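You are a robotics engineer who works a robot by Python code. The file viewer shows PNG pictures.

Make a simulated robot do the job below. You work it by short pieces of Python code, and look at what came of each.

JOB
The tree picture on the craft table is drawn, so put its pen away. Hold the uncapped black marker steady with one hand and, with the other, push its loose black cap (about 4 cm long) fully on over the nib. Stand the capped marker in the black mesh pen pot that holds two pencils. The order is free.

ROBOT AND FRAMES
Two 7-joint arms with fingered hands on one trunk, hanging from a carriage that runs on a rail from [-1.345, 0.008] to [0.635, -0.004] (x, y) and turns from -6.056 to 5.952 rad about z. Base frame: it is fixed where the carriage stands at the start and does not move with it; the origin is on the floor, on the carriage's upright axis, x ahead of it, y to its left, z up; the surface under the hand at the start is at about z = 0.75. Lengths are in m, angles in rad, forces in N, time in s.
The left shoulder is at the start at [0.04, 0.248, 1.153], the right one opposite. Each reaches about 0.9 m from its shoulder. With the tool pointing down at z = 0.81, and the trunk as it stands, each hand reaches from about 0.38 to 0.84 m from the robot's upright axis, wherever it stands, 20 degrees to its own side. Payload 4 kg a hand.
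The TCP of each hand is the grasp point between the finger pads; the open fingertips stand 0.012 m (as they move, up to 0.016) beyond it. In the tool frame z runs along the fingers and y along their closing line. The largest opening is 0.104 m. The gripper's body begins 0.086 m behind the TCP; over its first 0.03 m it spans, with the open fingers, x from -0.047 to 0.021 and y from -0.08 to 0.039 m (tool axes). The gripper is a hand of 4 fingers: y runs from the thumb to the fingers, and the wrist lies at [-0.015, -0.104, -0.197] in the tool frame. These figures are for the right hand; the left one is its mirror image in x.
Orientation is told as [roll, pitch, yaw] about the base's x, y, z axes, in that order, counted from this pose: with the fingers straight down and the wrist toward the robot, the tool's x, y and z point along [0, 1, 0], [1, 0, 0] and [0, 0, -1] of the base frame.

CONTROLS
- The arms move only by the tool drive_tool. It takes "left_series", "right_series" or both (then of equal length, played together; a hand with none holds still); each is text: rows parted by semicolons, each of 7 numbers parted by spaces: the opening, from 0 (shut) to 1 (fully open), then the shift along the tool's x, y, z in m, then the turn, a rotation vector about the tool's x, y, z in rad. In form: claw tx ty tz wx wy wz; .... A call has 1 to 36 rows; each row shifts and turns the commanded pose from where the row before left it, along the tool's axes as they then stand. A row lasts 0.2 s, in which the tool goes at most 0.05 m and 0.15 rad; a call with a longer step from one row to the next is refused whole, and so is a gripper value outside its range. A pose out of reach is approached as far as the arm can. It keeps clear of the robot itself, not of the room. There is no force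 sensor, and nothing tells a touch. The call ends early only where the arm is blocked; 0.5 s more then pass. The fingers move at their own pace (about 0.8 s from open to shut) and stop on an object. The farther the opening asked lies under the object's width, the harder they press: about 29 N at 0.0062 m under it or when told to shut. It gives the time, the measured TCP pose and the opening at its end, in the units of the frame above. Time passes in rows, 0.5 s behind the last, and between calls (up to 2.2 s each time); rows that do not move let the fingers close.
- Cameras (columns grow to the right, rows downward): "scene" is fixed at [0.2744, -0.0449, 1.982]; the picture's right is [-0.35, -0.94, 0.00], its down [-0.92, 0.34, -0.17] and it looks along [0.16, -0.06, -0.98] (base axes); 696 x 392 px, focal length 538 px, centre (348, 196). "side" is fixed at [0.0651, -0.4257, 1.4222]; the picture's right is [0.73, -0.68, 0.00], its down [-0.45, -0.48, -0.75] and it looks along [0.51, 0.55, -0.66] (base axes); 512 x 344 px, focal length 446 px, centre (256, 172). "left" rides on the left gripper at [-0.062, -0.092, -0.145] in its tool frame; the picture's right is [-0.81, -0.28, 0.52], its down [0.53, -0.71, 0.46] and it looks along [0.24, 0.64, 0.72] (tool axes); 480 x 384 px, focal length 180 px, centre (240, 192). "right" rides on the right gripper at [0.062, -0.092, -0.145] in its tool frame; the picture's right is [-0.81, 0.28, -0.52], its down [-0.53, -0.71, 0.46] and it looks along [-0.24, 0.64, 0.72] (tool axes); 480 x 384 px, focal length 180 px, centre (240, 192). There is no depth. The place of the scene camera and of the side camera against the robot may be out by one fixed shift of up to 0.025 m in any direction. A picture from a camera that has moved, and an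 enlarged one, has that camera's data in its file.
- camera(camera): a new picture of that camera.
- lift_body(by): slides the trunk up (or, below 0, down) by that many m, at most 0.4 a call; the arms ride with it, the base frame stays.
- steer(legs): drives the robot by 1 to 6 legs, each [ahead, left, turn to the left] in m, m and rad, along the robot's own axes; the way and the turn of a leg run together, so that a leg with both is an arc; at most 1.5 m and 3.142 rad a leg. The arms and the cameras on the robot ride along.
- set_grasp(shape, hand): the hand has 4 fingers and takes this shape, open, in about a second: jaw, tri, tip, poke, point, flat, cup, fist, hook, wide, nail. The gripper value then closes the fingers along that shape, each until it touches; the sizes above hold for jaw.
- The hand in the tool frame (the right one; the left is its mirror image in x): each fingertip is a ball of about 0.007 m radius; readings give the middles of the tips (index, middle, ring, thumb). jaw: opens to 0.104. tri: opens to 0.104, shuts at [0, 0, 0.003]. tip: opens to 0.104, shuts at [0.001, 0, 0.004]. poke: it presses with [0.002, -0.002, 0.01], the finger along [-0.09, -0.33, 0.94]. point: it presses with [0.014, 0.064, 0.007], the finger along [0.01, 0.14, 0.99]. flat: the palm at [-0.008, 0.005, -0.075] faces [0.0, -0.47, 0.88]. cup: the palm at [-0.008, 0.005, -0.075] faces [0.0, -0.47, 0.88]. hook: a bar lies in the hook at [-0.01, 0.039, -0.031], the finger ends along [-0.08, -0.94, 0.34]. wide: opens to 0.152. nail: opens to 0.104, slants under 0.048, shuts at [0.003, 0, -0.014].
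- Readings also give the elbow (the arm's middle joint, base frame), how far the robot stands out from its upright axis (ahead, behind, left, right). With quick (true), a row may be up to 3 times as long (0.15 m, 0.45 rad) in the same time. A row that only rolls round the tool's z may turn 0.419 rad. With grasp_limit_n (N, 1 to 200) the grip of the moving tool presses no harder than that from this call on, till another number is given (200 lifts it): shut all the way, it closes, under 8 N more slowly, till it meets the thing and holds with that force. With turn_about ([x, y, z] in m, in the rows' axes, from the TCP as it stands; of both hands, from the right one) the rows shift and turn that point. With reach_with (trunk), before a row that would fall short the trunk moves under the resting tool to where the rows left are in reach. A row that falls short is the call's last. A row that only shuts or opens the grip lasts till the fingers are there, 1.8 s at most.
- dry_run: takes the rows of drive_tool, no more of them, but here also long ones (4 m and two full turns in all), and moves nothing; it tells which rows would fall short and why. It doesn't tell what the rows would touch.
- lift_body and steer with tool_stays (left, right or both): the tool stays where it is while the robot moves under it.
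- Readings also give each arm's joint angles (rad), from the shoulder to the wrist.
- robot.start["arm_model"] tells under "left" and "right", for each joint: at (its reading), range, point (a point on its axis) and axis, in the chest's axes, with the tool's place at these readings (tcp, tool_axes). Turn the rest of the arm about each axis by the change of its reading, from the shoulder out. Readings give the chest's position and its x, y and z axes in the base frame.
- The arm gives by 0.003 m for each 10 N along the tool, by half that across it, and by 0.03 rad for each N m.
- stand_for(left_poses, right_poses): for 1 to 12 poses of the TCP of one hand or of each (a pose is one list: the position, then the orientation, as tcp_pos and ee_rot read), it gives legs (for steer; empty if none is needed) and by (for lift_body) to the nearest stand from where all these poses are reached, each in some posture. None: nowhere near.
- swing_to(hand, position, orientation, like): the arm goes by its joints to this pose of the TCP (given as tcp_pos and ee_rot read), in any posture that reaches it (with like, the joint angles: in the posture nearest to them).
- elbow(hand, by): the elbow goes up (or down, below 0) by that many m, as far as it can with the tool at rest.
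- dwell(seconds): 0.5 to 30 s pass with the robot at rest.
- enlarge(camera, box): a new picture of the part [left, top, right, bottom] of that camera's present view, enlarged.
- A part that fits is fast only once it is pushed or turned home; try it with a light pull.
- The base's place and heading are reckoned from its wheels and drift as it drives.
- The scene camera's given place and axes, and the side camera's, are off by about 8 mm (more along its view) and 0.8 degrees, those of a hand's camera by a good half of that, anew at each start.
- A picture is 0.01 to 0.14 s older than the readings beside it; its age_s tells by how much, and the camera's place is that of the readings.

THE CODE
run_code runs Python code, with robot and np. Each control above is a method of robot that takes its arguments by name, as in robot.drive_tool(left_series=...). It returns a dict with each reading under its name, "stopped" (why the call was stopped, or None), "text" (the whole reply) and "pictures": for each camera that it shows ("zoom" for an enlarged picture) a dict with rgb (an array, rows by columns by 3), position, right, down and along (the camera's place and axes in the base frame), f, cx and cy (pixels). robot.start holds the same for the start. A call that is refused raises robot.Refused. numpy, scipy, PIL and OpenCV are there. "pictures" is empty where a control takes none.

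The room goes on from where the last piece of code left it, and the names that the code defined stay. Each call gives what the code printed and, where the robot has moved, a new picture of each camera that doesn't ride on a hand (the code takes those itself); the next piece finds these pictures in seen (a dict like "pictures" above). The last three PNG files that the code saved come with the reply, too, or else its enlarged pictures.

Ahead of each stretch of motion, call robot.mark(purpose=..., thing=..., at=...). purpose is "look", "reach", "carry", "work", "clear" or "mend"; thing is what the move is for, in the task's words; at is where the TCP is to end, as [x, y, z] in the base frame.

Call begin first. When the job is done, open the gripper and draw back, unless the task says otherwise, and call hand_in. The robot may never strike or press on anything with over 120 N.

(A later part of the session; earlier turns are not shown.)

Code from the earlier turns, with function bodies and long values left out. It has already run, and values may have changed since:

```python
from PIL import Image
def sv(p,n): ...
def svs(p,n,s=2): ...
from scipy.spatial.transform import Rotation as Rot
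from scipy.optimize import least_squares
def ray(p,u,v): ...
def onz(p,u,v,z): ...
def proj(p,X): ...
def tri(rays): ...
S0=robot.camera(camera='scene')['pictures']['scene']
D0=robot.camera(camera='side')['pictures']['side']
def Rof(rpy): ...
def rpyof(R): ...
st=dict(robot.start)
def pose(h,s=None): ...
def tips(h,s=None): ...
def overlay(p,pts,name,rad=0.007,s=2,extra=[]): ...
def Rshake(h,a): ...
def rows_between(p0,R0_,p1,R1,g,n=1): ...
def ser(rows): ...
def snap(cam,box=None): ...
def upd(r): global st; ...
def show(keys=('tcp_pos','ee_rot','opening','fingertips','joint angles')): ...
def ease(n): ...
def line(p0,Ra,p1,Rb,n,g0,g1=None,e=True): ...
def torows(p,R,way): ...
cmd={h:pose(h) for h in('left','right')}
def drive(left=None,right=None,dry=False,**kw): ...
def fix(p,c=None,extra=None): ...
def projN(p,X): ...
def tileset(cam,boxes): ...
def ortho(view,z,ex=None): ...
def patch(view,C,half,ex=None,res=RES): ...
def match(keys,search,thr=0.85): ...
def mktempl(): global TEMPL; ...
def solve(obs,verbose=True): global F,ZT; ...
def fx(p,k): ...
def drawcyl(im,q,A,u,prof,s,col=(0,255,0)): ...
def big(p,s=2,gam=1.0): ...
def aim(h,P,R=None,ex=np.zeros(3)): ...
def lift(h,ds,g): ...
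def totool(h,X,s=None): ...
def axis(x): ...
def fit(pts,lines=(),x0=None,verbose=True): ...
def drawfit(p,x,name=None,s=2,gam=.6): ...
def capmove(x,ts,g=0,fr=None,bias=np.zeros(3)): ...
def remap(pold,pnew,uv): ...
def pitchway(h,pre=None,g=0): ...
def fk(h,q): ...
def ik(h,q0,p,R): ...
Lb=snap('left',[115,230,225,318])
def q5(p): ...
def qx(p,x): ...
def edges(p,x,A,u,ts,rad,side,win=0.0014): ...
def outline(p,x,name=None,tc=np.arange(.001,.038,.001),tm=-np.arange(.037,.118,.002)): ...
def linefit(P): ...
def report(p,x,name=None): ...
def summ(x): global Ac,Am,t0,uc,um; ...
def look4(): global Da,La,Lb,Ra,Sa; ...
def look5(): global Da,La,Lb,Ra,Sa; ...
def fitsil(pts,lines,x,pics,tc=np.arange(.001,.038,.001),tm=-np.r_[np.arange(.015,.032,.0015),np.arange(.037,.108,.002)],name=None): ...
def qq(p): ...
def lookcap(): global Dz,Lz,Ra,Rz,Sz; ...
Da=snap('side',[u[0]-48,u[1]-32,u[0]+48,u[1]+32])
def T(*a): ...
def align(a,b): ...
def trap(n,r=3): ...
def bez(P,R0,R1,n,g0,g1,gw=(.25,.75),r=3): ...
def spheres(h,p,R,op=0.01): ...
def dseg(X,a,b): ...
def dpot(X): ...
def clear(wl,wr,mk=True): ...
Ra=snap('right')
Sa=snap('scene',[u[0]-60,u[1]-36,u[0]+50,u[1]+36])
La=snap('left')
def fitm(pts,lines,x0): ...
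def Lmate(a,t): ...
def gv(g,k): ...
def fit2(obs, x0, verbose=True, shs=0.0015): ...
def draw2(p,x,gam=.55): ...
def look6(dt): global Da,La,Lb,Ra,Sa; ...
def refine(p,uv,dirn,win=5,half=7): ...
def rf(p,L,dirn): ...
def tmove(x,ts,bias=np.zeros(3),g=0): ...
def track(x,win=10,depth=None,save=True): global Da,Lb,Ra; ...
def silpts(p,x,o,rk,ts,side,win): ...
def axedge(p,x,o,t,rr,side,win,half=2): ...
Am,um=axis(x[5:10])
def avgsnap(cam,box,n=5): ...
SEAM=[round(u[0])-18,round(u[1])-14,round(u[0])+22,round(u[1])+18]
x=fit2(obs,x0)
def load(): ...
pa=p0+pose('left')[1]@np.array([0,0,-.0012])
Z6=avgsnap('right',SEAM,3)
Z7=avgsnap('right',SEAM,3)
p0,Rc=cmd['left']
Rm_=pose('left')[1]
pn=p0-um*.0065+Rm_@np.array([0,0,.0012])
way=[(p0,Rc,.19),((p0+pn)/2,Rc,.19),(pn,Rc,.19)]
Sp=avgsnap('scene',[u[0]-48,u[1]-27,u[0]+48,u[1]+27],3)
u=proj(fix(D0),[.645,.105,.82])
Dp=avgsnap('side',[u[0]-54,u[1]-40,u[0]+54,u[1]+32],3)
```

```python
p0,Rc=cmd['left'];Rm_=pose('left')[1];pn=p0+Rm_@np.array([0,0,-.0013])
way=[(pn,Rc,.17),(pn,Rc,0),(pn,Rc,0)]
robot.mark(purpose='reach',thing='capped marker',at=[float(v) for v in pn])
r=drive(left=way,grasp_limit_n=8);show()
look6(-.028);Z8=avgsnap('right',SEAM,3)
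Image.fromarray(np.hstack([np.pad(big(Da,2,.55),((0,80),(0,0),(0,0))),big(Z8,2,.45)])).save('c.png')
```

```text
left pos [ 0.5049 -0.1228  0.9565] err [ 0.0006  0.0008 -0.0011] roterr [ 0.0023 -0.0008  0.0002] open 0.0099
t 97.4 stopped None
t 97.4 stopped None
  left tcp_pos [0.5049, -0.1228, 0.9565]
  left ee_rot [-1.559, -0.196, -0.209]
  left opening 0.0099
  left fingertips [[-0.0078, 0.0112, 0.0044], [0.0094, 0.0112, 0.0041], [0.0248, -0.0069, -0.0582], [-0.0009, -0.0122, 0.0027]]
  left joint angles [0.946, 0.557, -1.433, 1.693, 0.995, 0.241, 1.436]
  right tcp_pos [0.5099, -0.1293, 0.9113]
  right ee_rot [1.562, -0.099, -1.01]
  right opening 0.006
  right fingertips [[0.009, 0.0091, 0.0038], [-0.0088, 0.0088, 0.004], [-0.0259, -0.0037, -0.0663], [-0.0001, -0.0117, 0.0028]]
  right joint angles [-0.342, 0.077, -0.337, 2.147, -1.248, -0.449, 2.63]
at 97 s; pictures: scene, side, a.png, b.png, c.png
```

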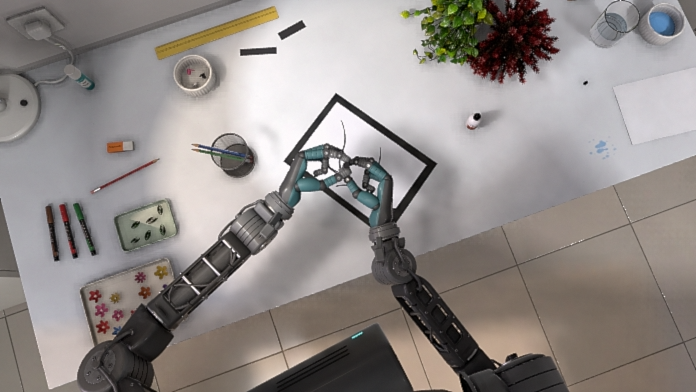

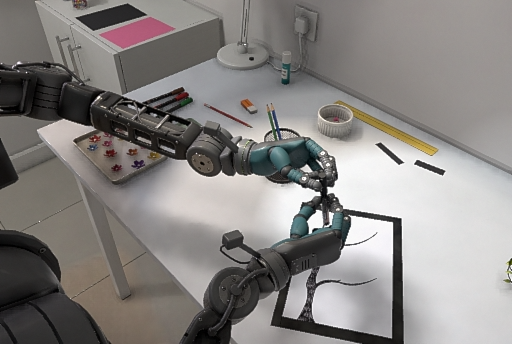

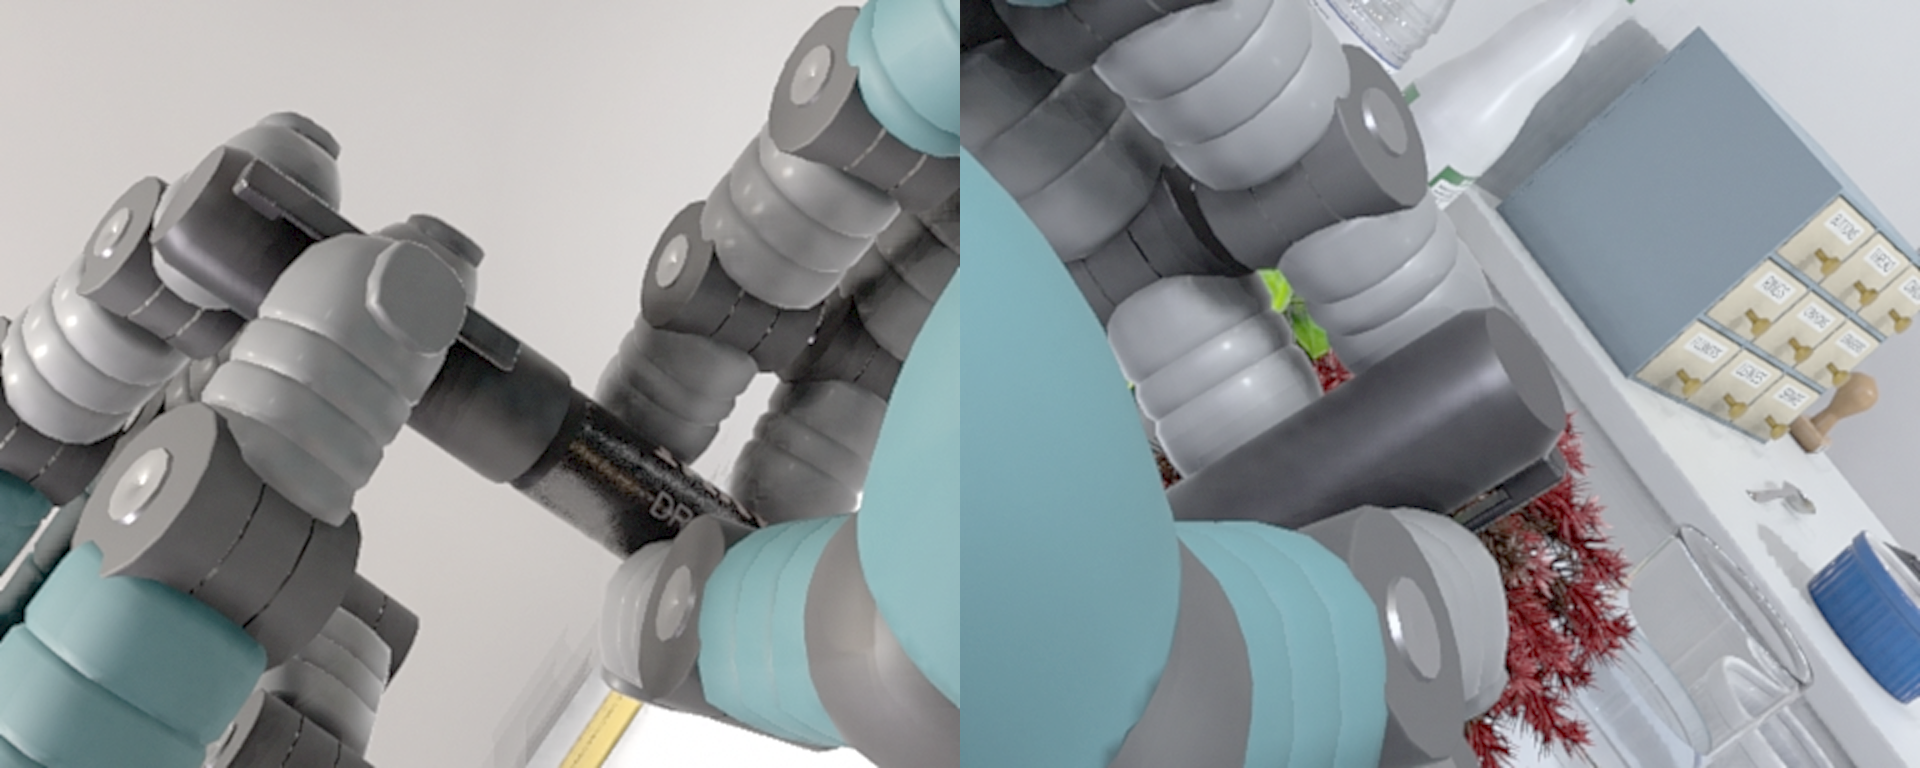

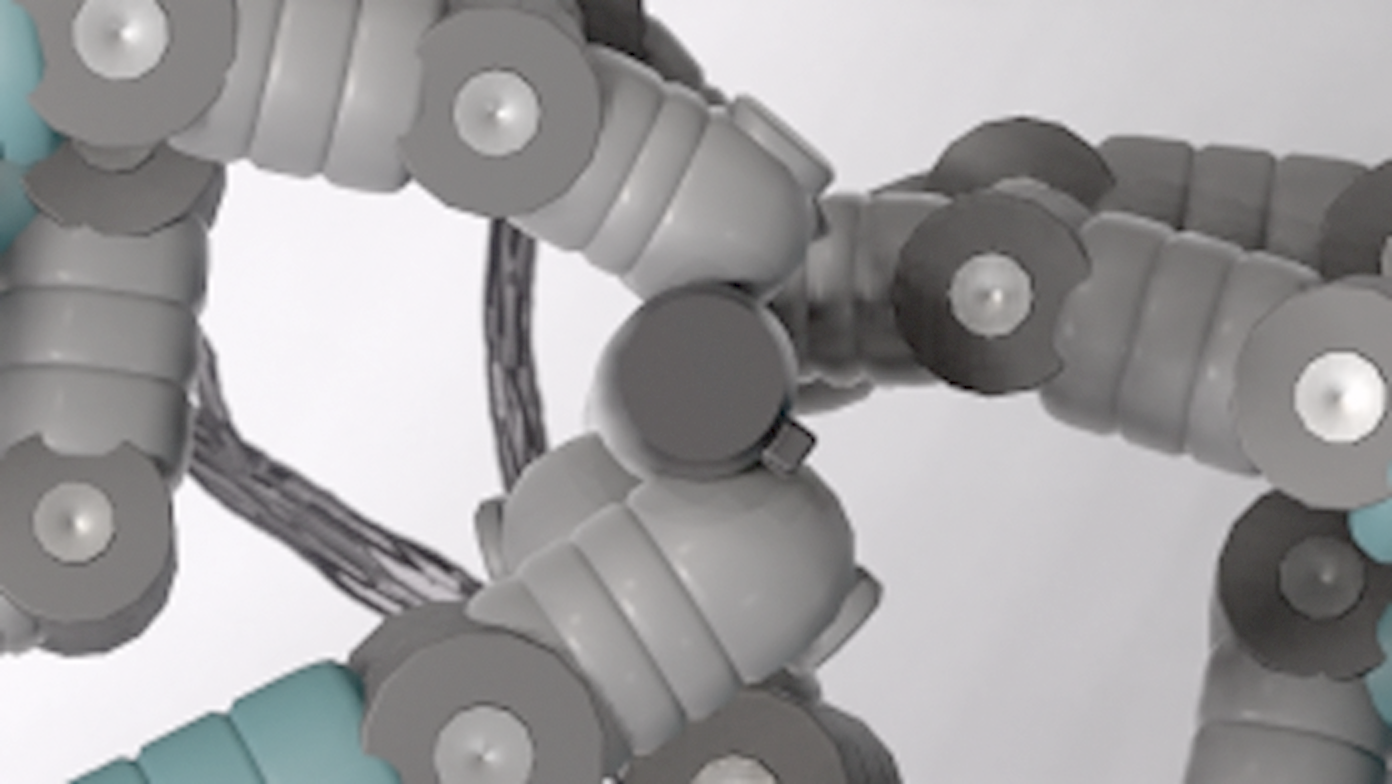

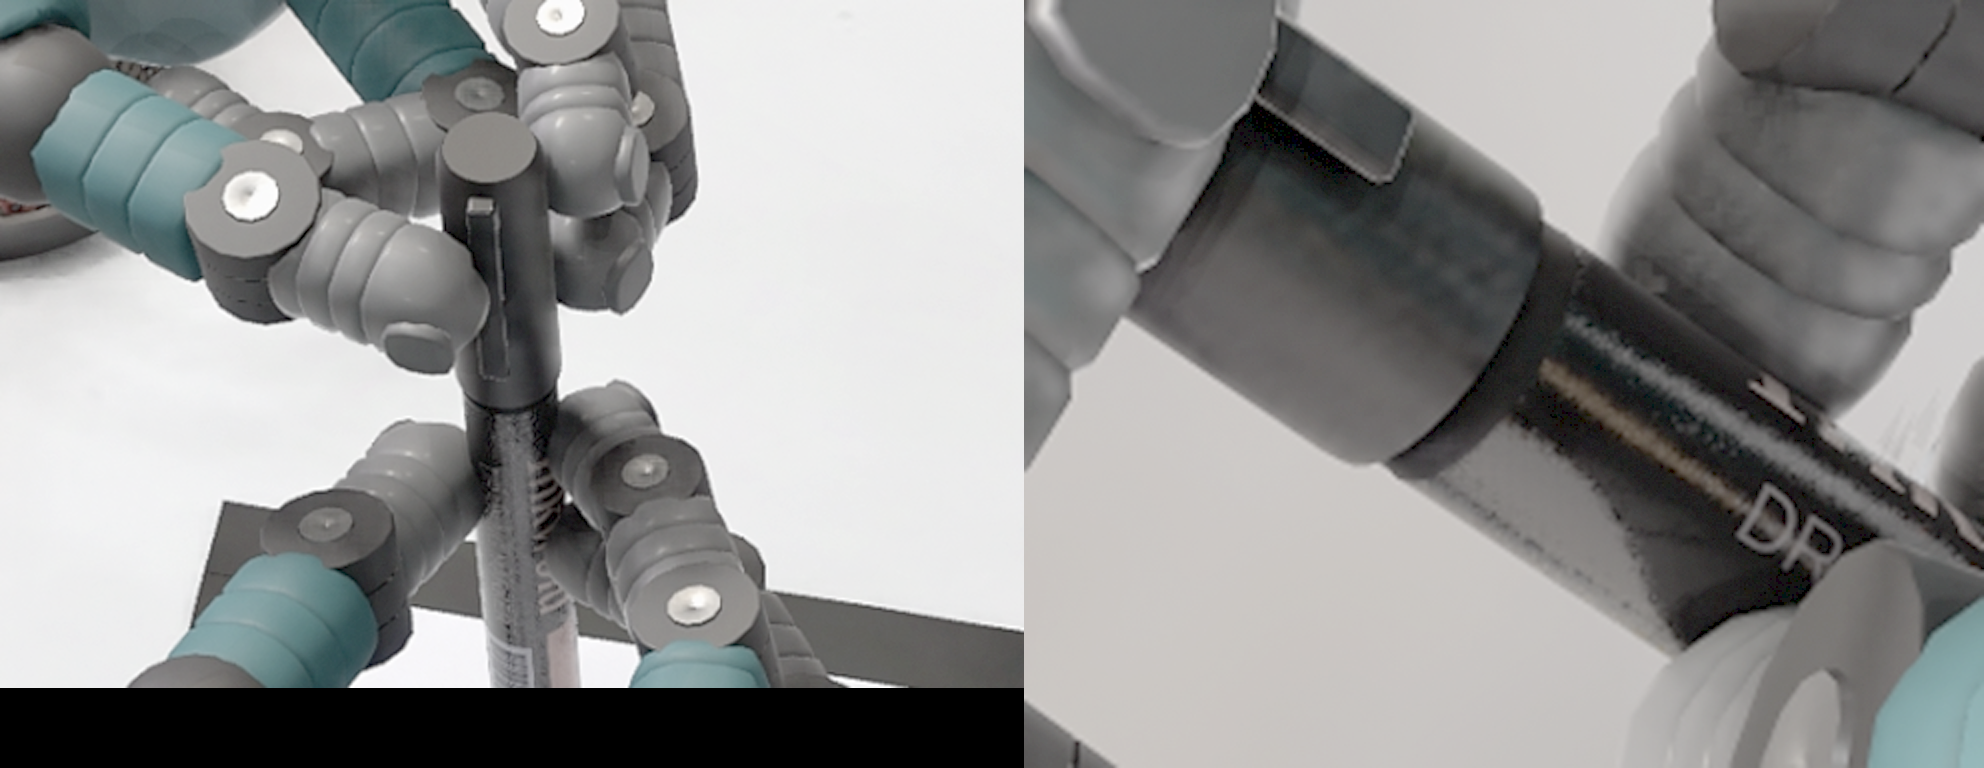

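```python
Image.fromarray(big(Sp,2,.7)).save('pot1.png');Image.fromarray(big(Dp,2,.7)).save('pot2.png')
print(Sp['rgb'].shape,Dp['rgb'].shape)
```

```text
(392, 696, 3) (344, 512, 3)
at 97 s; pictures: pot1.png, pot2.png
```

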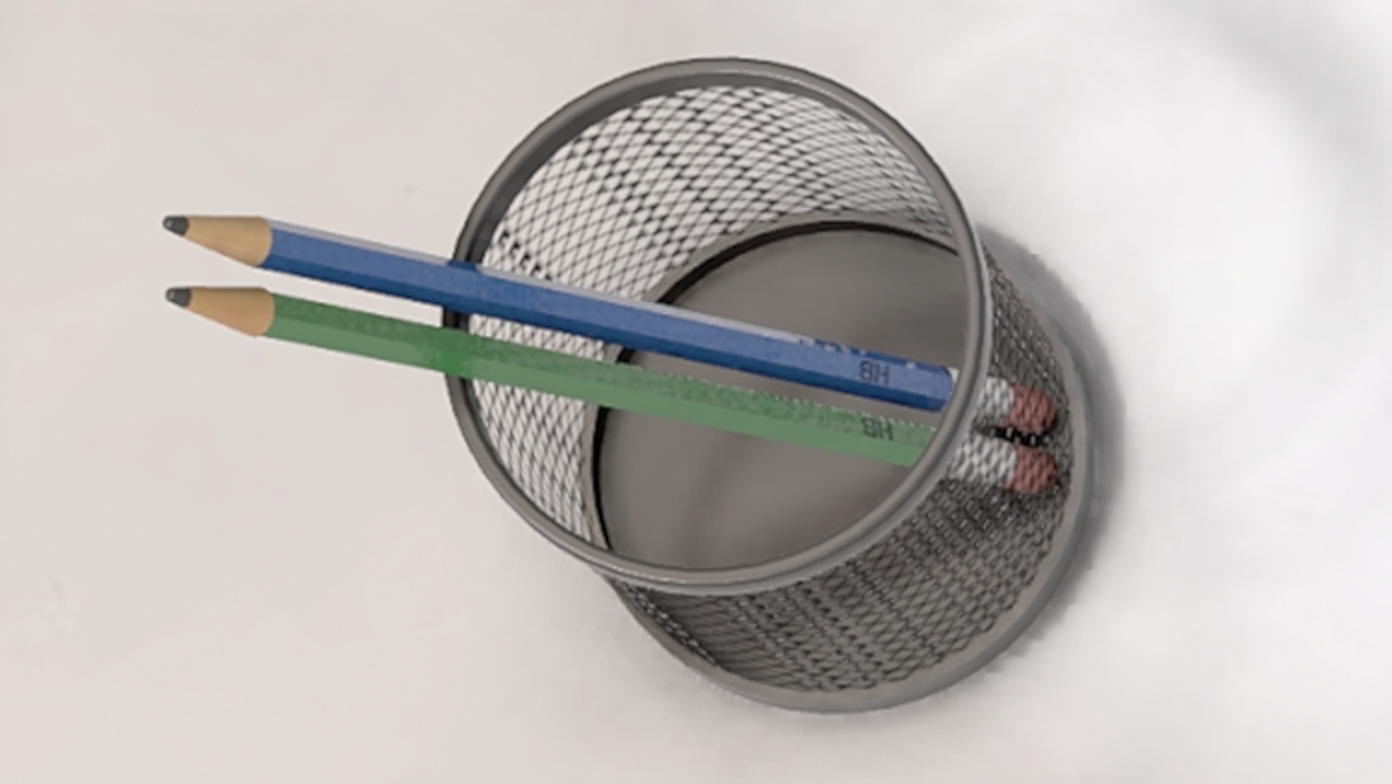

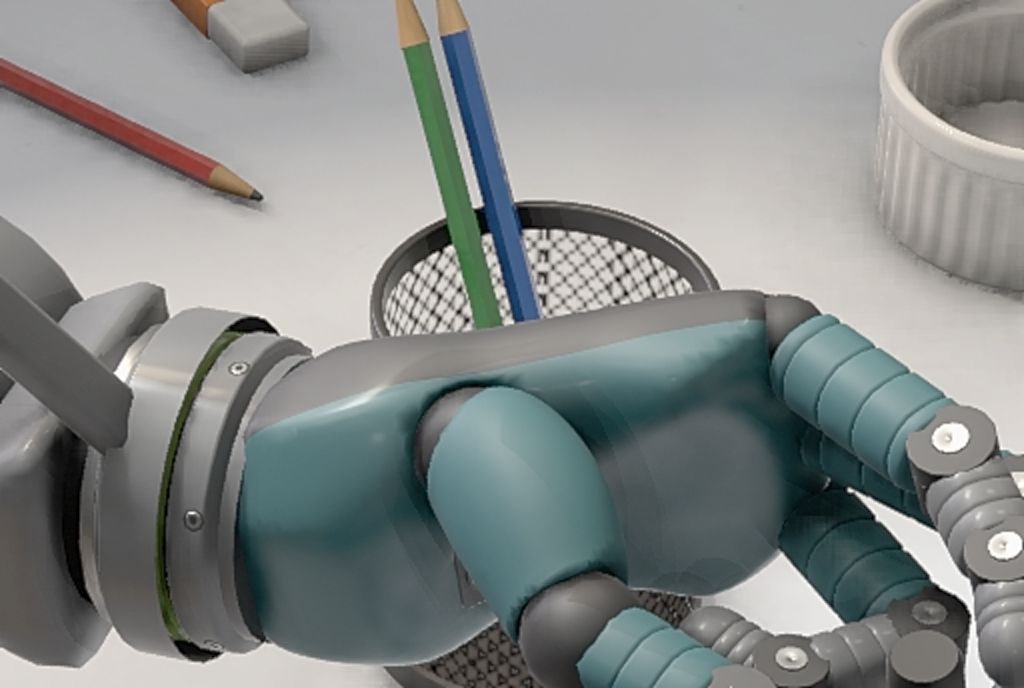

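```python
p0,Rc=cmd['left']
robot.mark(purpose='carry',thing='capped marker',at=[float(v) for v in p0+um*.009])
r=drive(right=[(*cmd['right'],0)],grasp_limit_n=1)
r=drive(left=[(p0+um*d,Rc,0) for d in(.003,.0065,.01)]);show()
look6(-.024);Z9=avgsnap('right',[SEAM[0]-12,SEAM[1]-8,SEAM[2]-12,SEAM[3]-8],3)
Image.fromarray(np.hstack([np.pad(big(Da,2,.55),((0,80),(0,0),(0,0))),big(Z9,2,.45)])).save('c.png')
```

```text
right pos [ 0.51   -0.1295  0.9113] err [0.     0.0005 0.0013] roterr [-0.0001 -0.0041  0.002 ] open 0.006
t 98.1 stopped None
left pos [ 0.503  -0.1212  0.9659] err [ 0.0006  0.0021 -0.0016] roterr [0.0029 0.0021 0.0002] open 0.0086
t 99.2 stopped None
t 99.2 stopped None
  left tcp_pos [0.503, -0.1212, 0.9659]
  left ee_rot [-1.559, -0.193, -0.209]
  left opening 0.0086
  left fingertips [[-0.008, 0.0104, 0.0041], [0.0094, 0.0112, 0.0041], [0.0252, -0.0054, -0.0658], [0.0006, -0.0117, 0.003]]
  left joint angles [0.939, 0.569, -1.408, 1.721, 1.005, 0.213, 1.424]
  right tcp_pos [0.5097, -0.1294, 0.9114]
  right ee_rot [1.562, -0.099, -1.01]
  right opening 0.0066
  right fingertips [[0.0091, 0.0098, 0.0053], [-0.0077, 0.0097, 0.0034], [-0.0248, -0.0063, -0.0588], [0.0014, -0.0124, 0.0027]]
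  right joint angles [-0.342, 0.077, -0.337, 2.149, -1.248, -0.449, 2.63]
at 99 s; pictures: scene, side, a.png, b.png, c.png
```

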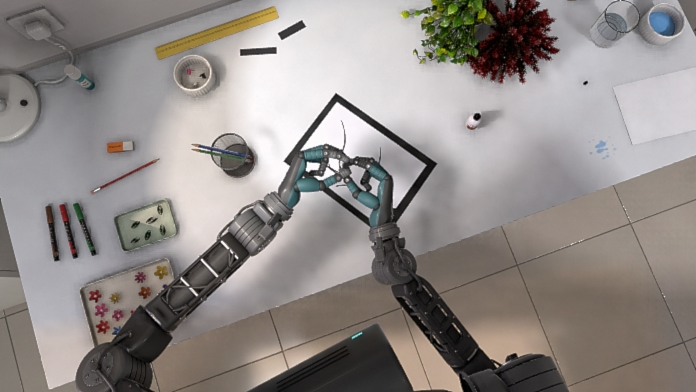

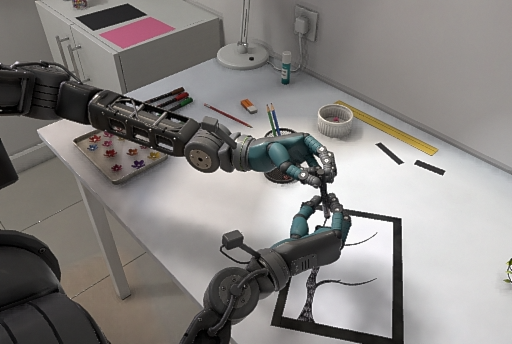

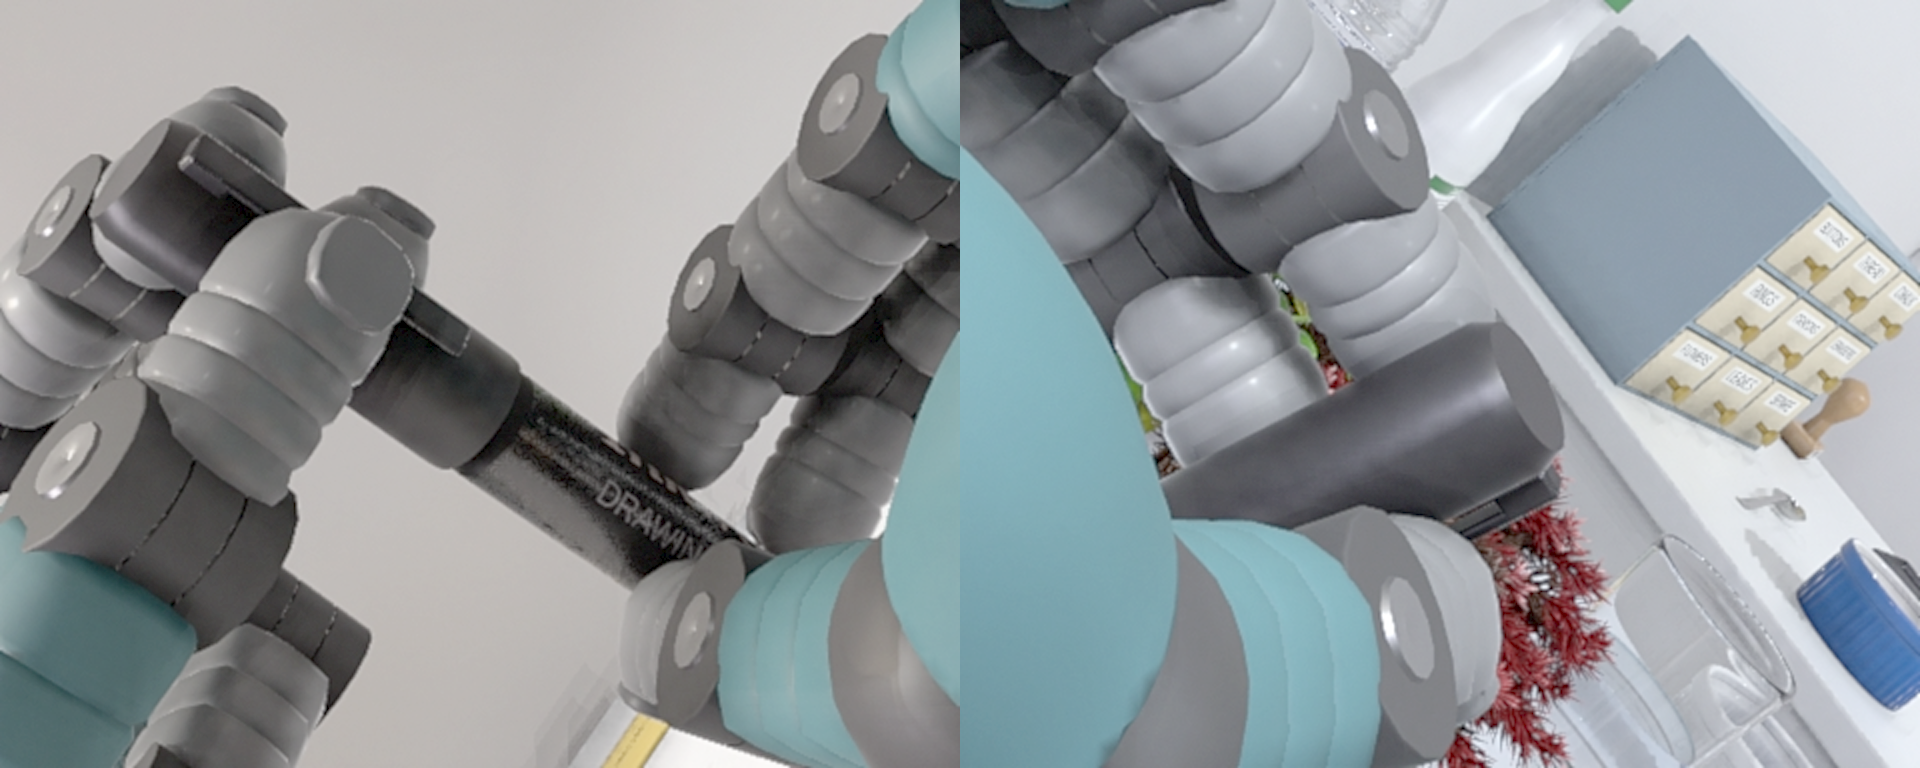

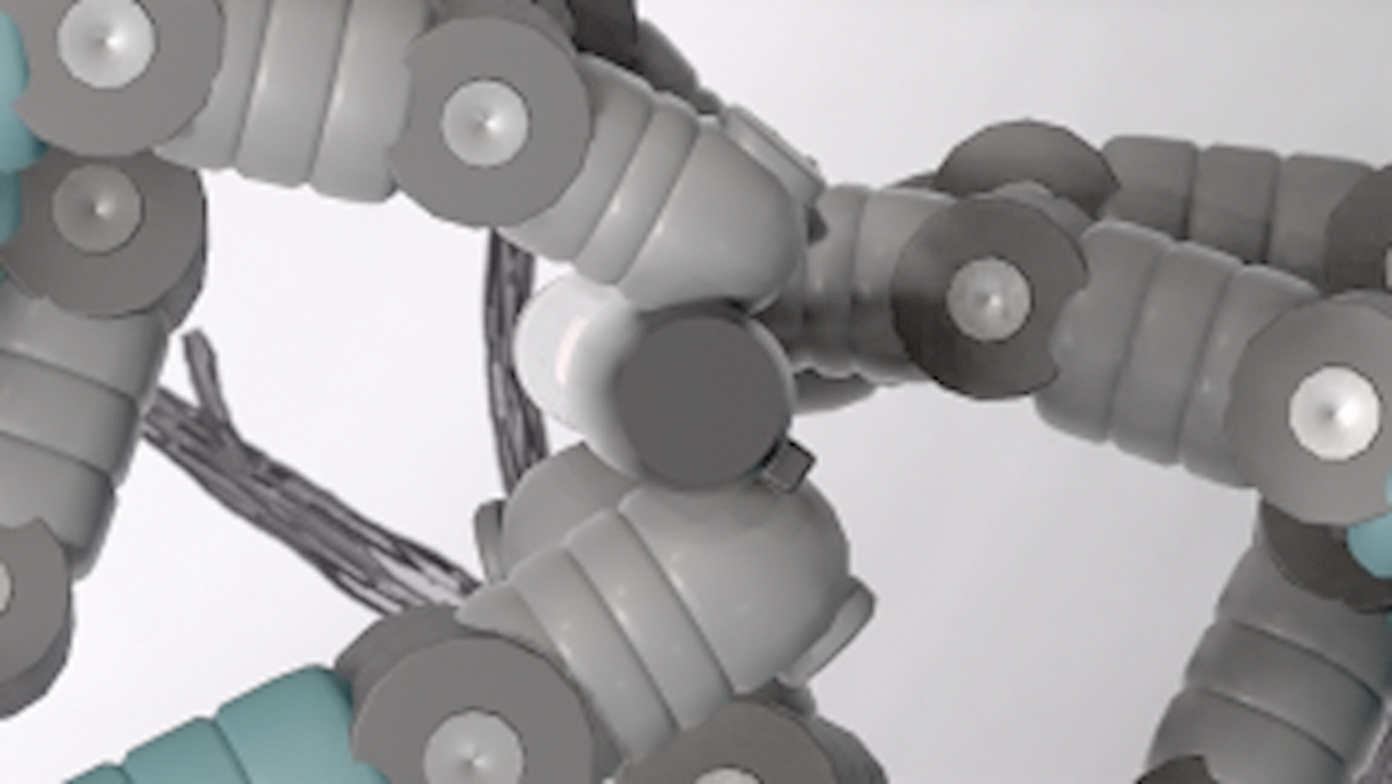

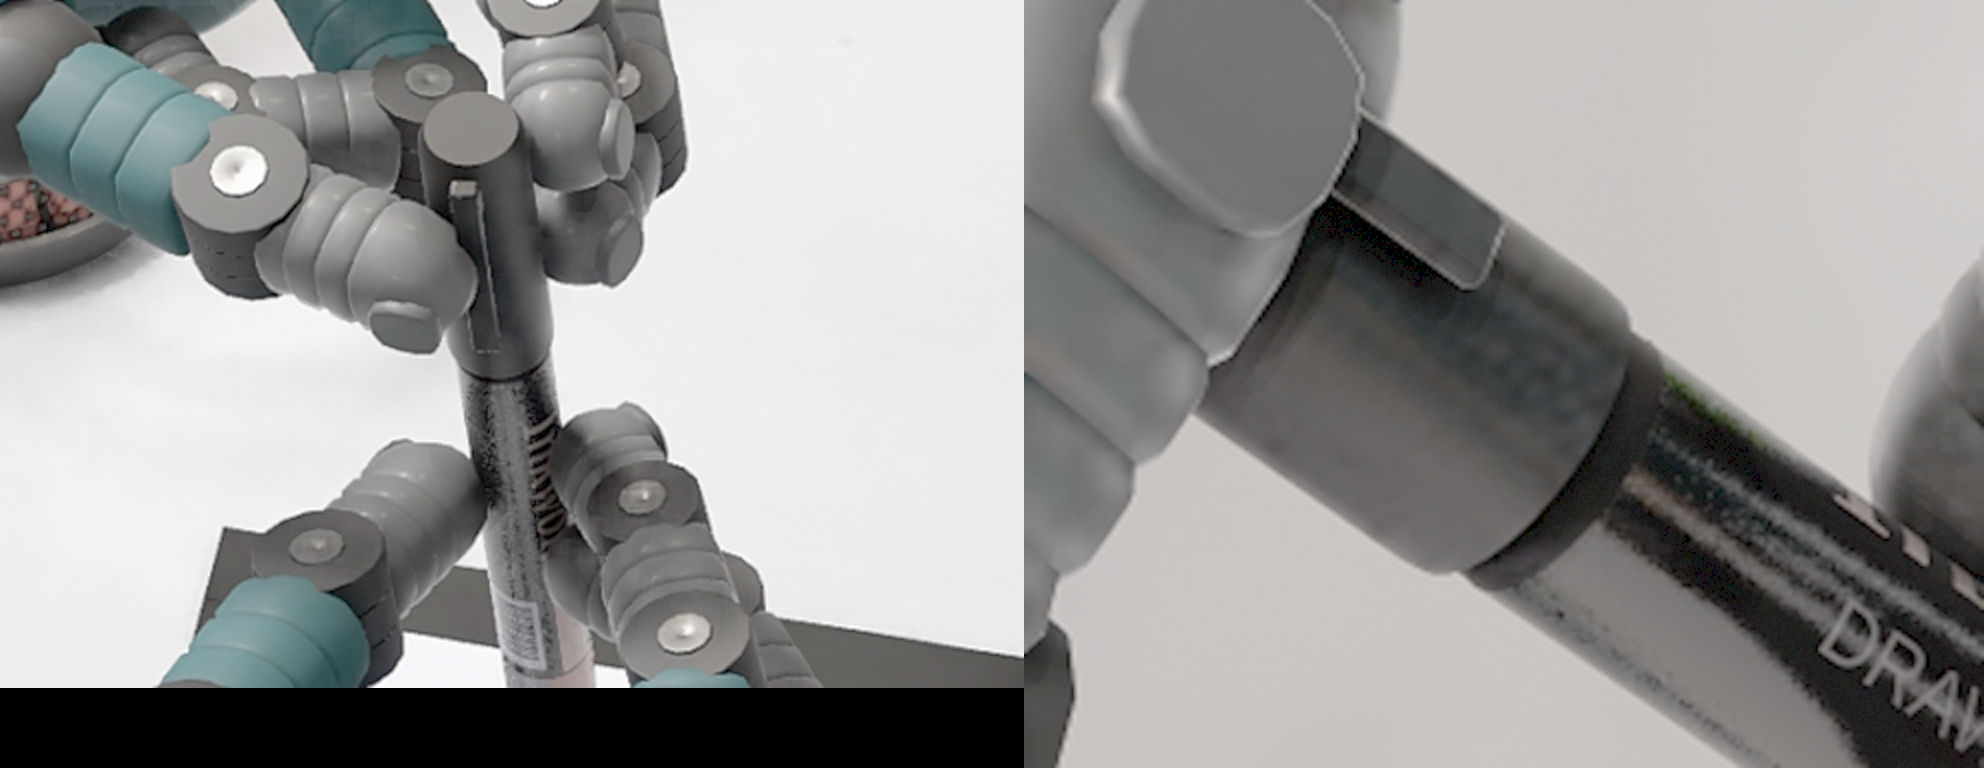

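```python
qs,qd=fix(Sp),fix(Dp)
def circ(q,uvs,c,z,r):
    out=[]
    for uv in uvs:
        w=np.linspace(0,2*np.pi,721)[:-1];P=np.c_[c[0]+r*np.cos(w),c[1]+r*np.sin(w),np.full(720,z)];O_,d=ray(q,uv[0]/2,uv[1]/2)
        j=np.argmin((np.cross(P-O_,d)**2).sum(1));n=np.cross(d,[-np.sin(w[j]),np.cos(w[j]),0]);n/=np.linalg.norm(n);n*=np.sign(n@np.r_[P[j][:2]-c,0]);out.append((P[j]-O_)@n)
    return out
def rs(y): return np.r_[circ(qs,[(441,330),(725,56),(993,320),(715,595),(530,128),(905,118),(905,525),(520,520)],y[:2],y[2],y[3]),circ(qd,[(555,201),(370,305),(420,232),(680,238),(715,282)],y[:2],y[2],y[3]),circ(qs,[(1090,450),(835,712),(1020,632),(680,660)],y[:2],.754,y[4])]*1e3
s=least_squares(rs,[.645,.095,.846,.042,.041],x_scale=1e-3);print(s.x,s.fun.round(1));POT=s.x[:2];ZR=s.x[2]
for nm,uvs,uvd,uve in(('green',(268,312),(414,44),(1035,468)),('blue',(268,241),(455,33),(1035,408))):
    X,e=tri([ray(qs,uvs[0]/2,uvs[1]/2),ray(qd,uvd[0]/2,uvd[1]/2)]);E=onz(qs,uve[0]/2,uve[1]/2,.759);print(nm,X,e,E,E[:2]-POT,X[:2]-POT)
    if nm=='green': GP=(E,X+(X-E)/np.linalg.norm(X-E)*.017)
# marker in the left hand
Rb=snap('right',[150,160,310,288]);Image.fromarray(np.hstack([big(Rb,2,.55),big(Lb,2,.55)])).save('a.png')
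u=proj(fix(D0),[.515,-.125,.91]);Db=snap('side',[u[0]-62,u[1]-42,u[0]+62,u[1]+42]);Image.fromarray(big(Db,2,.55)).save('b.png')
```

```text
[0.6446 0.0953 0.8479 0.0416 0.0403] [ 0.2  0.   0.1 -0.  -0.5 -0.3 -0.9  0.3 -0.4  0.6  0.2 -0.5  1.   0.4 -0.1  0.2 -0.4]
green [0.6554 0.151  0.8884] [0.0005 0.0005] [0.6323 0.0658 0.759 ] [-0.0123 -0.0295] [0.0108 0.0557]
blue [0.6655 0.1478 0.8884] [0.0005 0.0005] [0.6418 0.0626 0.759 ] [-0.0028 -0.0327] [0.0209 0.0525]
at 99 s; pictures: a.png, b.png
```

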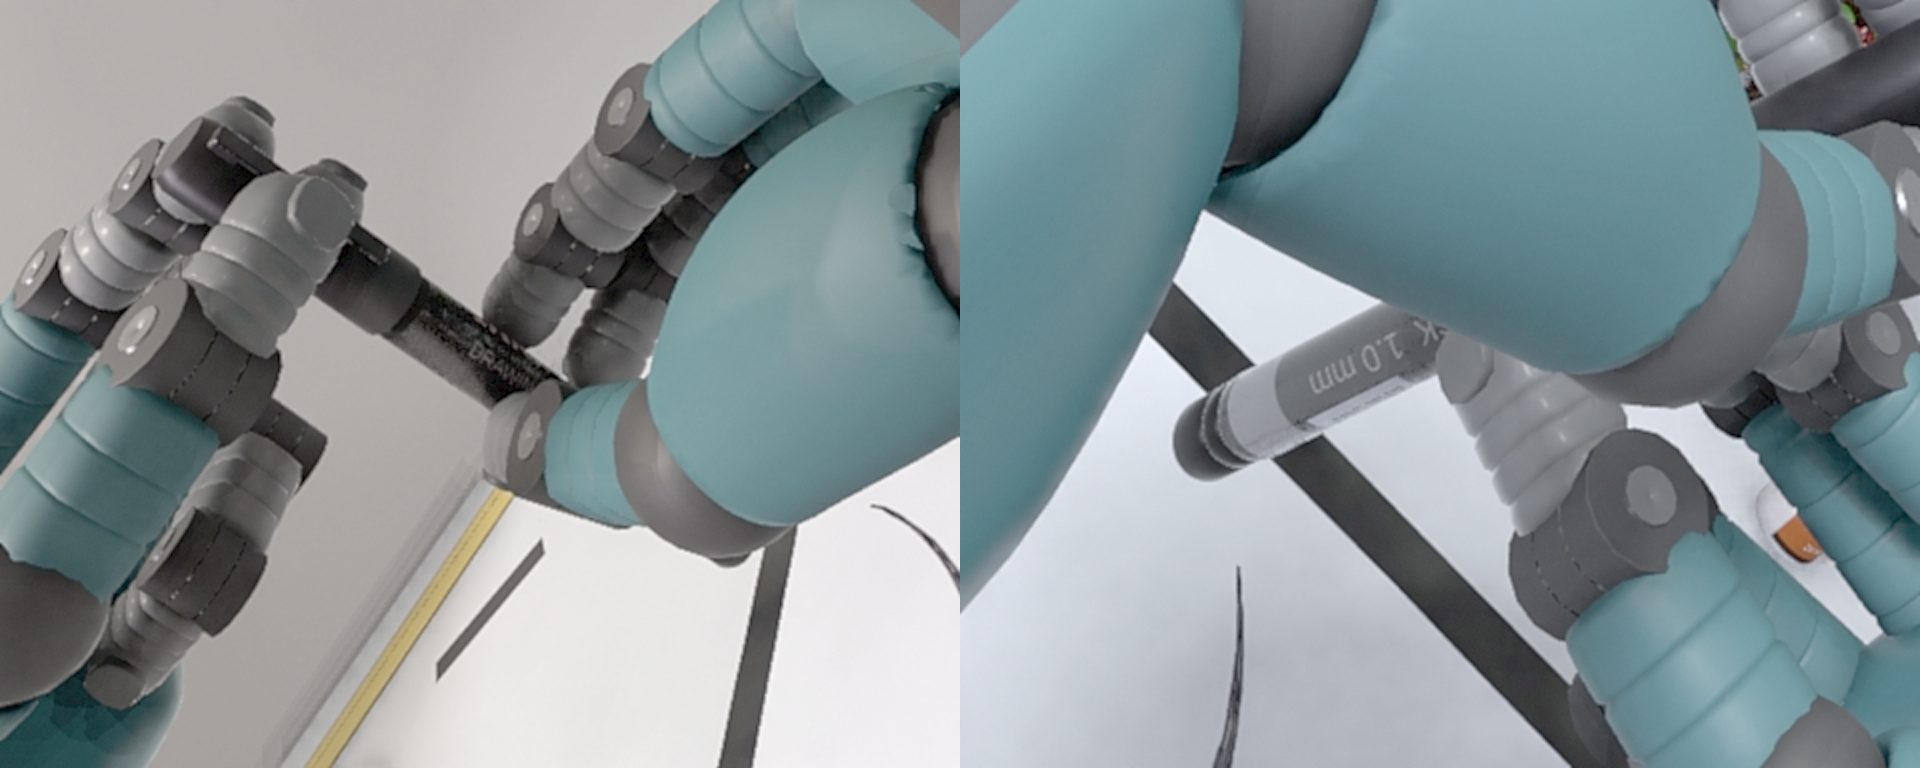

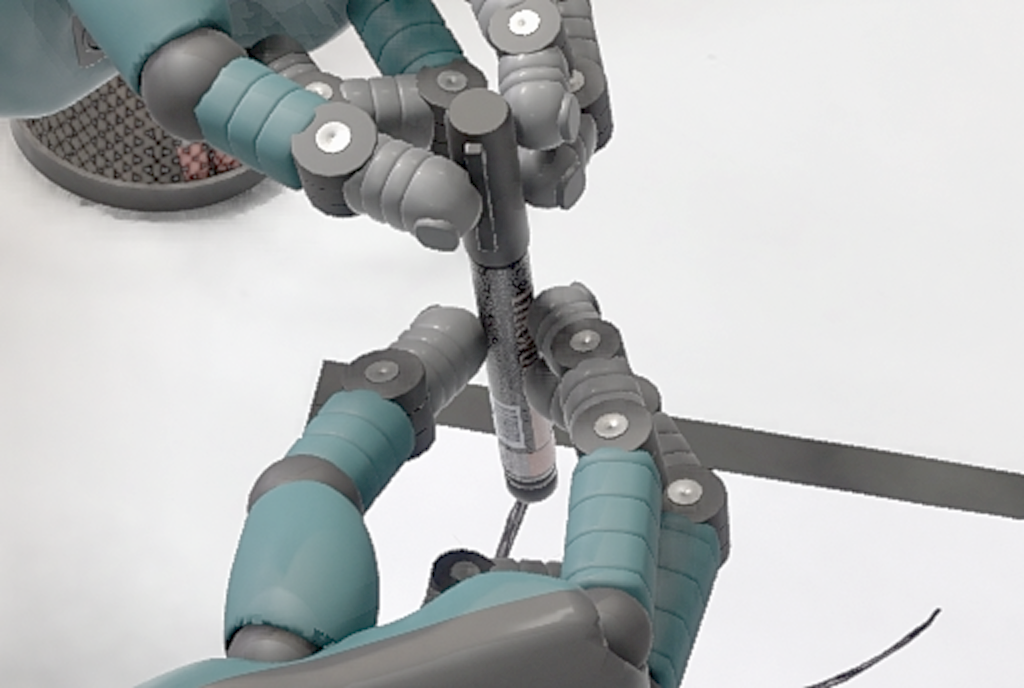

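```python
top,e=tri([ray(qx(p,x),u/2,v/2) for p,u,v in[(Sa,702,400),(Ra,131,168),(La,567,387),(Da,470,129)]]);print(top,e)
tail,e=tri([ray(qx(p,x),u/2,v/2) for p,u,v in[(Sa,590,350),(Lb,243,441),(Db,533,484)]]);print(tail,e,np.linalg.norm(top-tail))
tl,tt_=totool('left',top-x[10:13]),totool('left',tail-x[10:13]);ml=(tt_-tl)/np.linalg.norm(tt_-tl);print(tl,tt_,ml)
mlg=(ml+np.array([1.,0,0]))/2;mlg/=np.linalg.norm(mlg)
SPOT=np.array([.6225,.1013])
RP=Rshake('left',np.radians(-35))@align(mlg,np.array([1.,0,0]));PP=np.r_[SPOT,.987]-RP@np.array([0,-.0005,.002])
n=13;pl,Rl=cmd['left'];pr,Rr=cmd['right']
wl=[(pl,Rl,0)]+bez([pl,pl+[.0,.0,.03],PP+[-.02,-.08,.015],PP],Rl,RP,n,0,0,r=3)
PRend=np.array([.465,-.27,.95])
wr=[(pr,Rr,.5)]+bez([pr,pr-Rr[:,2]*.07,pr-Rr[:,2]*.07+[0,-.04,.01],PRend],Rr,Rr,10,.5,1,gw=(.3,1),r=3);wr+=[wr[-1]]*(len(wl)-len(wr))
def clear2(wl,wr):
    for i,(a,b) in enumerate(zip(wl,wr)):
        SL=spheres('left',a[0],a[1],max(.01,a[2]*.104));SR=spheres('right',b[0],b[1],max(.01,b[2]*.104))
        M=[a[0]+a[1]@(tl+(tt_-tl)*f) for f in np.linspace(0,1,14)]
        print(i,'hands %.3f marker-R %.3f marker-pot %.3f marker-pencil %.3f| L pot %.3f pencil %.3f table %.3f'%(min(np.linalg.norm(x-y)-r-s for x,r in SL for y,s in SR),min(np.linalg.norm(m-x)-r-.006 for x,r in SR for m in M),min(drim(m)-.006 for m in M),min(dseg(m,*GP)-.0097 for m in M),
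          min(drim(x)-r for x,r in SL),min(dseg(x,*GP)-r-.004 for x,r in SL),min(x[2]-r-.751 for x,r in SL)))
def drim(X): return np.hypot(np.linalg.norm(X[:2]-POT)-.0398,max(X[2]-.8475,0))-.002
clear2(wl,wr)
for h,w in(('left',wl),('right',wr)):
    rows=np.array(torows(*cmd[h],w));print(np.linalg.norm(rows[:,1:4],axis=1).max(),np.linalg.norm(rows[:,4:],axis=1).max())
wd=wl+[(PP-[0,0,d],RP,0) for d in(.04,.08,.121)]
print(drive(left=wd,right=wr+[wr[-1]]*3,dry=True)['text']);clear2(wd[-3:],[wr[-1]]*3)
ql=np.array(st['left_joint angles'])
for i,w in enumerate(wd):
    ql,e1=ik('left',ql,*w[:2])
    if i%3==1: print(i,ql.round(2),round(e1,3),fk('left',ql)[2][3].round(3))
```

```text
[ 0.4973 -0.1223  0.9824] [0.0003 0.0008 0.001  0.0005]
[ 0.5307 -0.1253  0.8574] [0.0004 0.0004 0.0003] 0.12943169264458443
[-0.0167 -0.0005  0.0002] [ 0.1124  0.0083 -0.0023] [ 0.9975  0.0677 -0.0194]
0 hands 0.033 marker-R 0.020 marker-pot 0.201 marker-pencil 0.229| L pot 0.123 pencil 0.161 table 0.127
1 hands 0.037 marker-R 0.022 marker-pot 0.200 marker-pencil 0.229| L pot 0.131 pencil 0.169 table 0.130
2 hands 0.049 marker-R 0.032 marker-pot 0.196 marker-pencil 0.227| L pot 0.141 pencil 0.183 table 0.134
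3 hands 0.066 marker-R 0.055 marker-pot 0.185 marker-pencil 0.219| L pot 0.142 pencil 0.192 table 0.140
4 hands 0.088 marker-R 0.084 marker-pot 0.168 marker-pencil 0.206| L pot 0.136 pencil 0.184 table 0.146
5 hands 0.116 marker-R 0.118 marker-pot 0.146 marker-pencil 0.189| L pot 0.129 pencil 0.172 table 0.151
6 hands 0.149 marker-R 0.155 marker-pot 0.121 marker-pencil 0.168| L pot 0.122 pencil 0.158 table 0.155
7 hands 0.185 marker-R 0.195 marker-pot 0.094 marker-pencil 0.145| L pot 0.115 pencil 0.142 table 0.158
8 hands 0.225 marker-R 0.237 marker-pot 0.067 marker-pencil 0.121| L pot 0.110 pencil 0.126 table 0.161
9 hands 0.262 marker-R 0.275 marker-pot 0.043 marker-pencil 0.095| L pot 0.106 pencil 0.106 table 0.164
10 hands 0.286 marker-R 0.309 marker-pot 0.027 marker-pencil 0.071| L pot 0.103 pencil 0.087 table 0.165
11 hands 0.288 marker-R 0.336 marker-pot 0.025 marker-pencil 0.048| L pot 0.102 pencil 0.073 table 0.166
12 hands 0.288 marker-R 0.351 marker-pot 0.025 marker-pencil 0.035| L pot 0.102 pencil 0.068 table 0.167
13 hands 0.288 marker-R 0.359 marker-pot 0.023 marker-pencil 0.030| L pot 0.102 pencil 0.066 table 0.167
0.030861670065438992 0.10789449133068432
0.02245401605601747 1.2176443962233035e-16
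every row is in reach
left fingertips at the last pose, as now bent (base frame): [[0.631, 0.111, 0.873], [0.631, 0.11, 0.856], [0.565, 0.136, 0.84], [0.617, 0.092, 0.864]]
right fingertips at the last pose, as now bent (base frame): [[0.475, -0.275, 0.96], [0.475, -0.277, 0.943], [0.415, -0.297, 0.926], [0.462, -0.258, 0.95]]
0 hands 0.287 marker-R 0.357 marker-pot 0.007 marker-pencil 0.013| L pot 0.065 pencil 0.045 table 0.127
1 hands 0.290 marker-R 0.357 marker-pot 0.007 marker-pencil 0.010| L pot 0.033 pencil 0.028 table 0.087
2 hands 0.298 marker-R 0.362 marker-pot 0.007 marker-pencil 0.011| L pot 0.000 pencil 0.012 table 0.046
1 [ 0.83  0.55 -1.28  1.75  1.02  0.13  1.34] 0.0 [0.262 0.393 0.963]
4 [ 0.26  0.26 -0.66  1.91  0.59 -0.27  1.29] 0.0 [0.146 0.315 0.852]
7 [ 0.05 -0.01 -0.39  2.    0.26 -0.42  1.31] 0.0 [0.085 0.234 0.831]
10 [-0.01 -0.28 -0.19  2.01 -0.02 -0.45  1.33] 0.0 [0.066 0.154 0.842]
13 [-0.01 -0.4  -0.11  2.   -0.35 -0.44  1.52] 0.0 [0.067 0.118 0.855]
16 [-0.08 -0.38 -0.03  1.74 -0.34 -0.1   1.56] 0.0 [0.047 0.128 0.85 ]
at 99 s; pictures: scene, side
```

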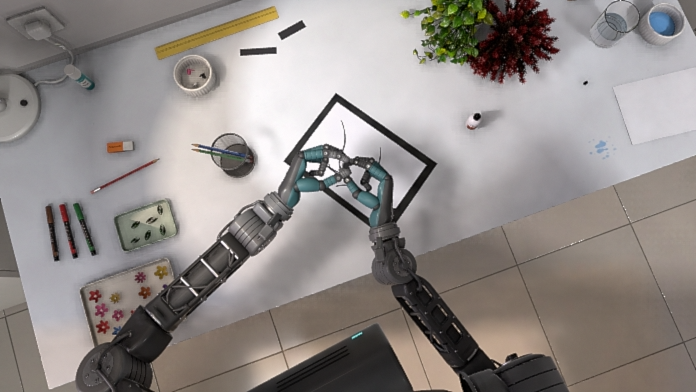

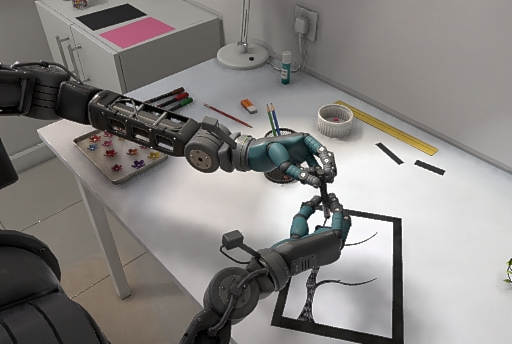

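```python
def place(a,spot,z,m=None,c=np.array([0,-.0005,.001]),lean=np.zeros(2)):
    m=mlg if m is None else m
    up=np.r_[lean,1.];up/=np.linalg.norm(up)
    R=align(np.array([0,0,1.]),up)@Rshake('left',np.radians(a))@align(m,np.array([1.,0,0]));return np.r_[spot,z]-R@c,R
for a in(-35,-45,-55):
    for spot in([.6225,.1013],[.620,.094]):
        p,R=place(a,spot,.870);S=spheres('left',p,R,.021)
        print(a,spot,'rim %.4f pencil %.4f'%(min(drim(x_)-r for x_,r in S),min(dseg(x_,*GP)-r-.004 for x_,r in S)),ik('left',np.array([.3,.1,-.5,1.8,.3,-.2,1.4]),p,R)[0].round(2))
```

```text
Traceback (most recent call last):
  File "code115", line 8, in <module>
    print(a,spot,'rim %.4f pencil %.4f'%(min(drim(x_)-r for x_,r in S),min(dseg(x_,*GP)-r-.004 for x_,r in S)),ik('left',np.array([.3,.1,-.5,1.8,.3,-.2,1.4]),p,R)[0].round(2))
                                                                                                               ~~^^^^^^^^^^^^^^^^^^^^^^^^^^^^^^^^^^^^^^^^^^^^^^^^^
  File "code32", line 25, in ik
    s=least_squares(res,np.clip(q0,rg[:,0]+1e-3,rg[:,1]-1e-3),bounds=(rg[:,0],rg[:,1]));return s.x,np.linalg.norm(s.fun[:6])
  File "code32", line 24, in res
    P,Q,_=fk(h,q);return np.r_[(P-p)*10,Rot.from_matrix(Q@R.T).as_rotvec()*2,(q-q0)*.02]
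                                        ~~~~~~~~~~~~~~~^^^^^^^
numpy.linalg.LinAlgError: SVD did not converge
at 99 s; pictures: none, as the robot has not moved
```

```python
def align(a,b):
    w=np.cross(a,b);s=np.linalg.norm(w)
    return np.eye(3) if s<1e-9 else Rot.from_rotvec(w/s*np.arctan2(s,a@b)).as_matrix()
for a in(-35,-45,-55):
    for spot in([.6225,.1013],[.620,.094]):
        p,R=place(a,spot,.870);S=spheres('left',p,R,.021)
        print(a,spot,'rim %.4f pencil %.4f'%(min(drim(x_)-r for x_,r in S),min(dseg(x_,*GP)-r-.004 for x_,r in S)),ik('left',np.array([.3,.1,-.5,1.8,.3,-.2,1.4]),p,R)[0].round(2))
```

```text
-35 [0.6225, 0.1013] rim 0.0037 pencil 0.0088 [-0.08 -0.4  -0.01  1.75 -0.17 -0.11  1.38]
-35 [0.62, 0.094] rim 0.0012 pencil 0.0147 [-0.09 -0.4  -0.03  1.75 -0.35 -0.1   1.55]
-45 [0.6225, 0.1013] rim 0.0020 pencil 0.0088 [-0.04 -0.12 -0.12  1.75  0.12 -0.18  1.36]
-45 [0.62, 0.094] rim 0.0003 pencil 0.0112 [-0.04 -0.14 -0.12  1.76  0.11 -0.18  1.35]
-55 [0.6225, 0.1013] rim 0.0007 pencil 0.0034 [ 0.05  0.18 -0.27  1.73  0.33 -0.16  1.46]
-55 [0.62, 0.094] rim 0.0006 pencil 0.0048 [ 0.04  0.16 -0.27  1.73  0.32 -0.17  1.45]
at 99 s; pictures: none, as the robot has not moved
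```

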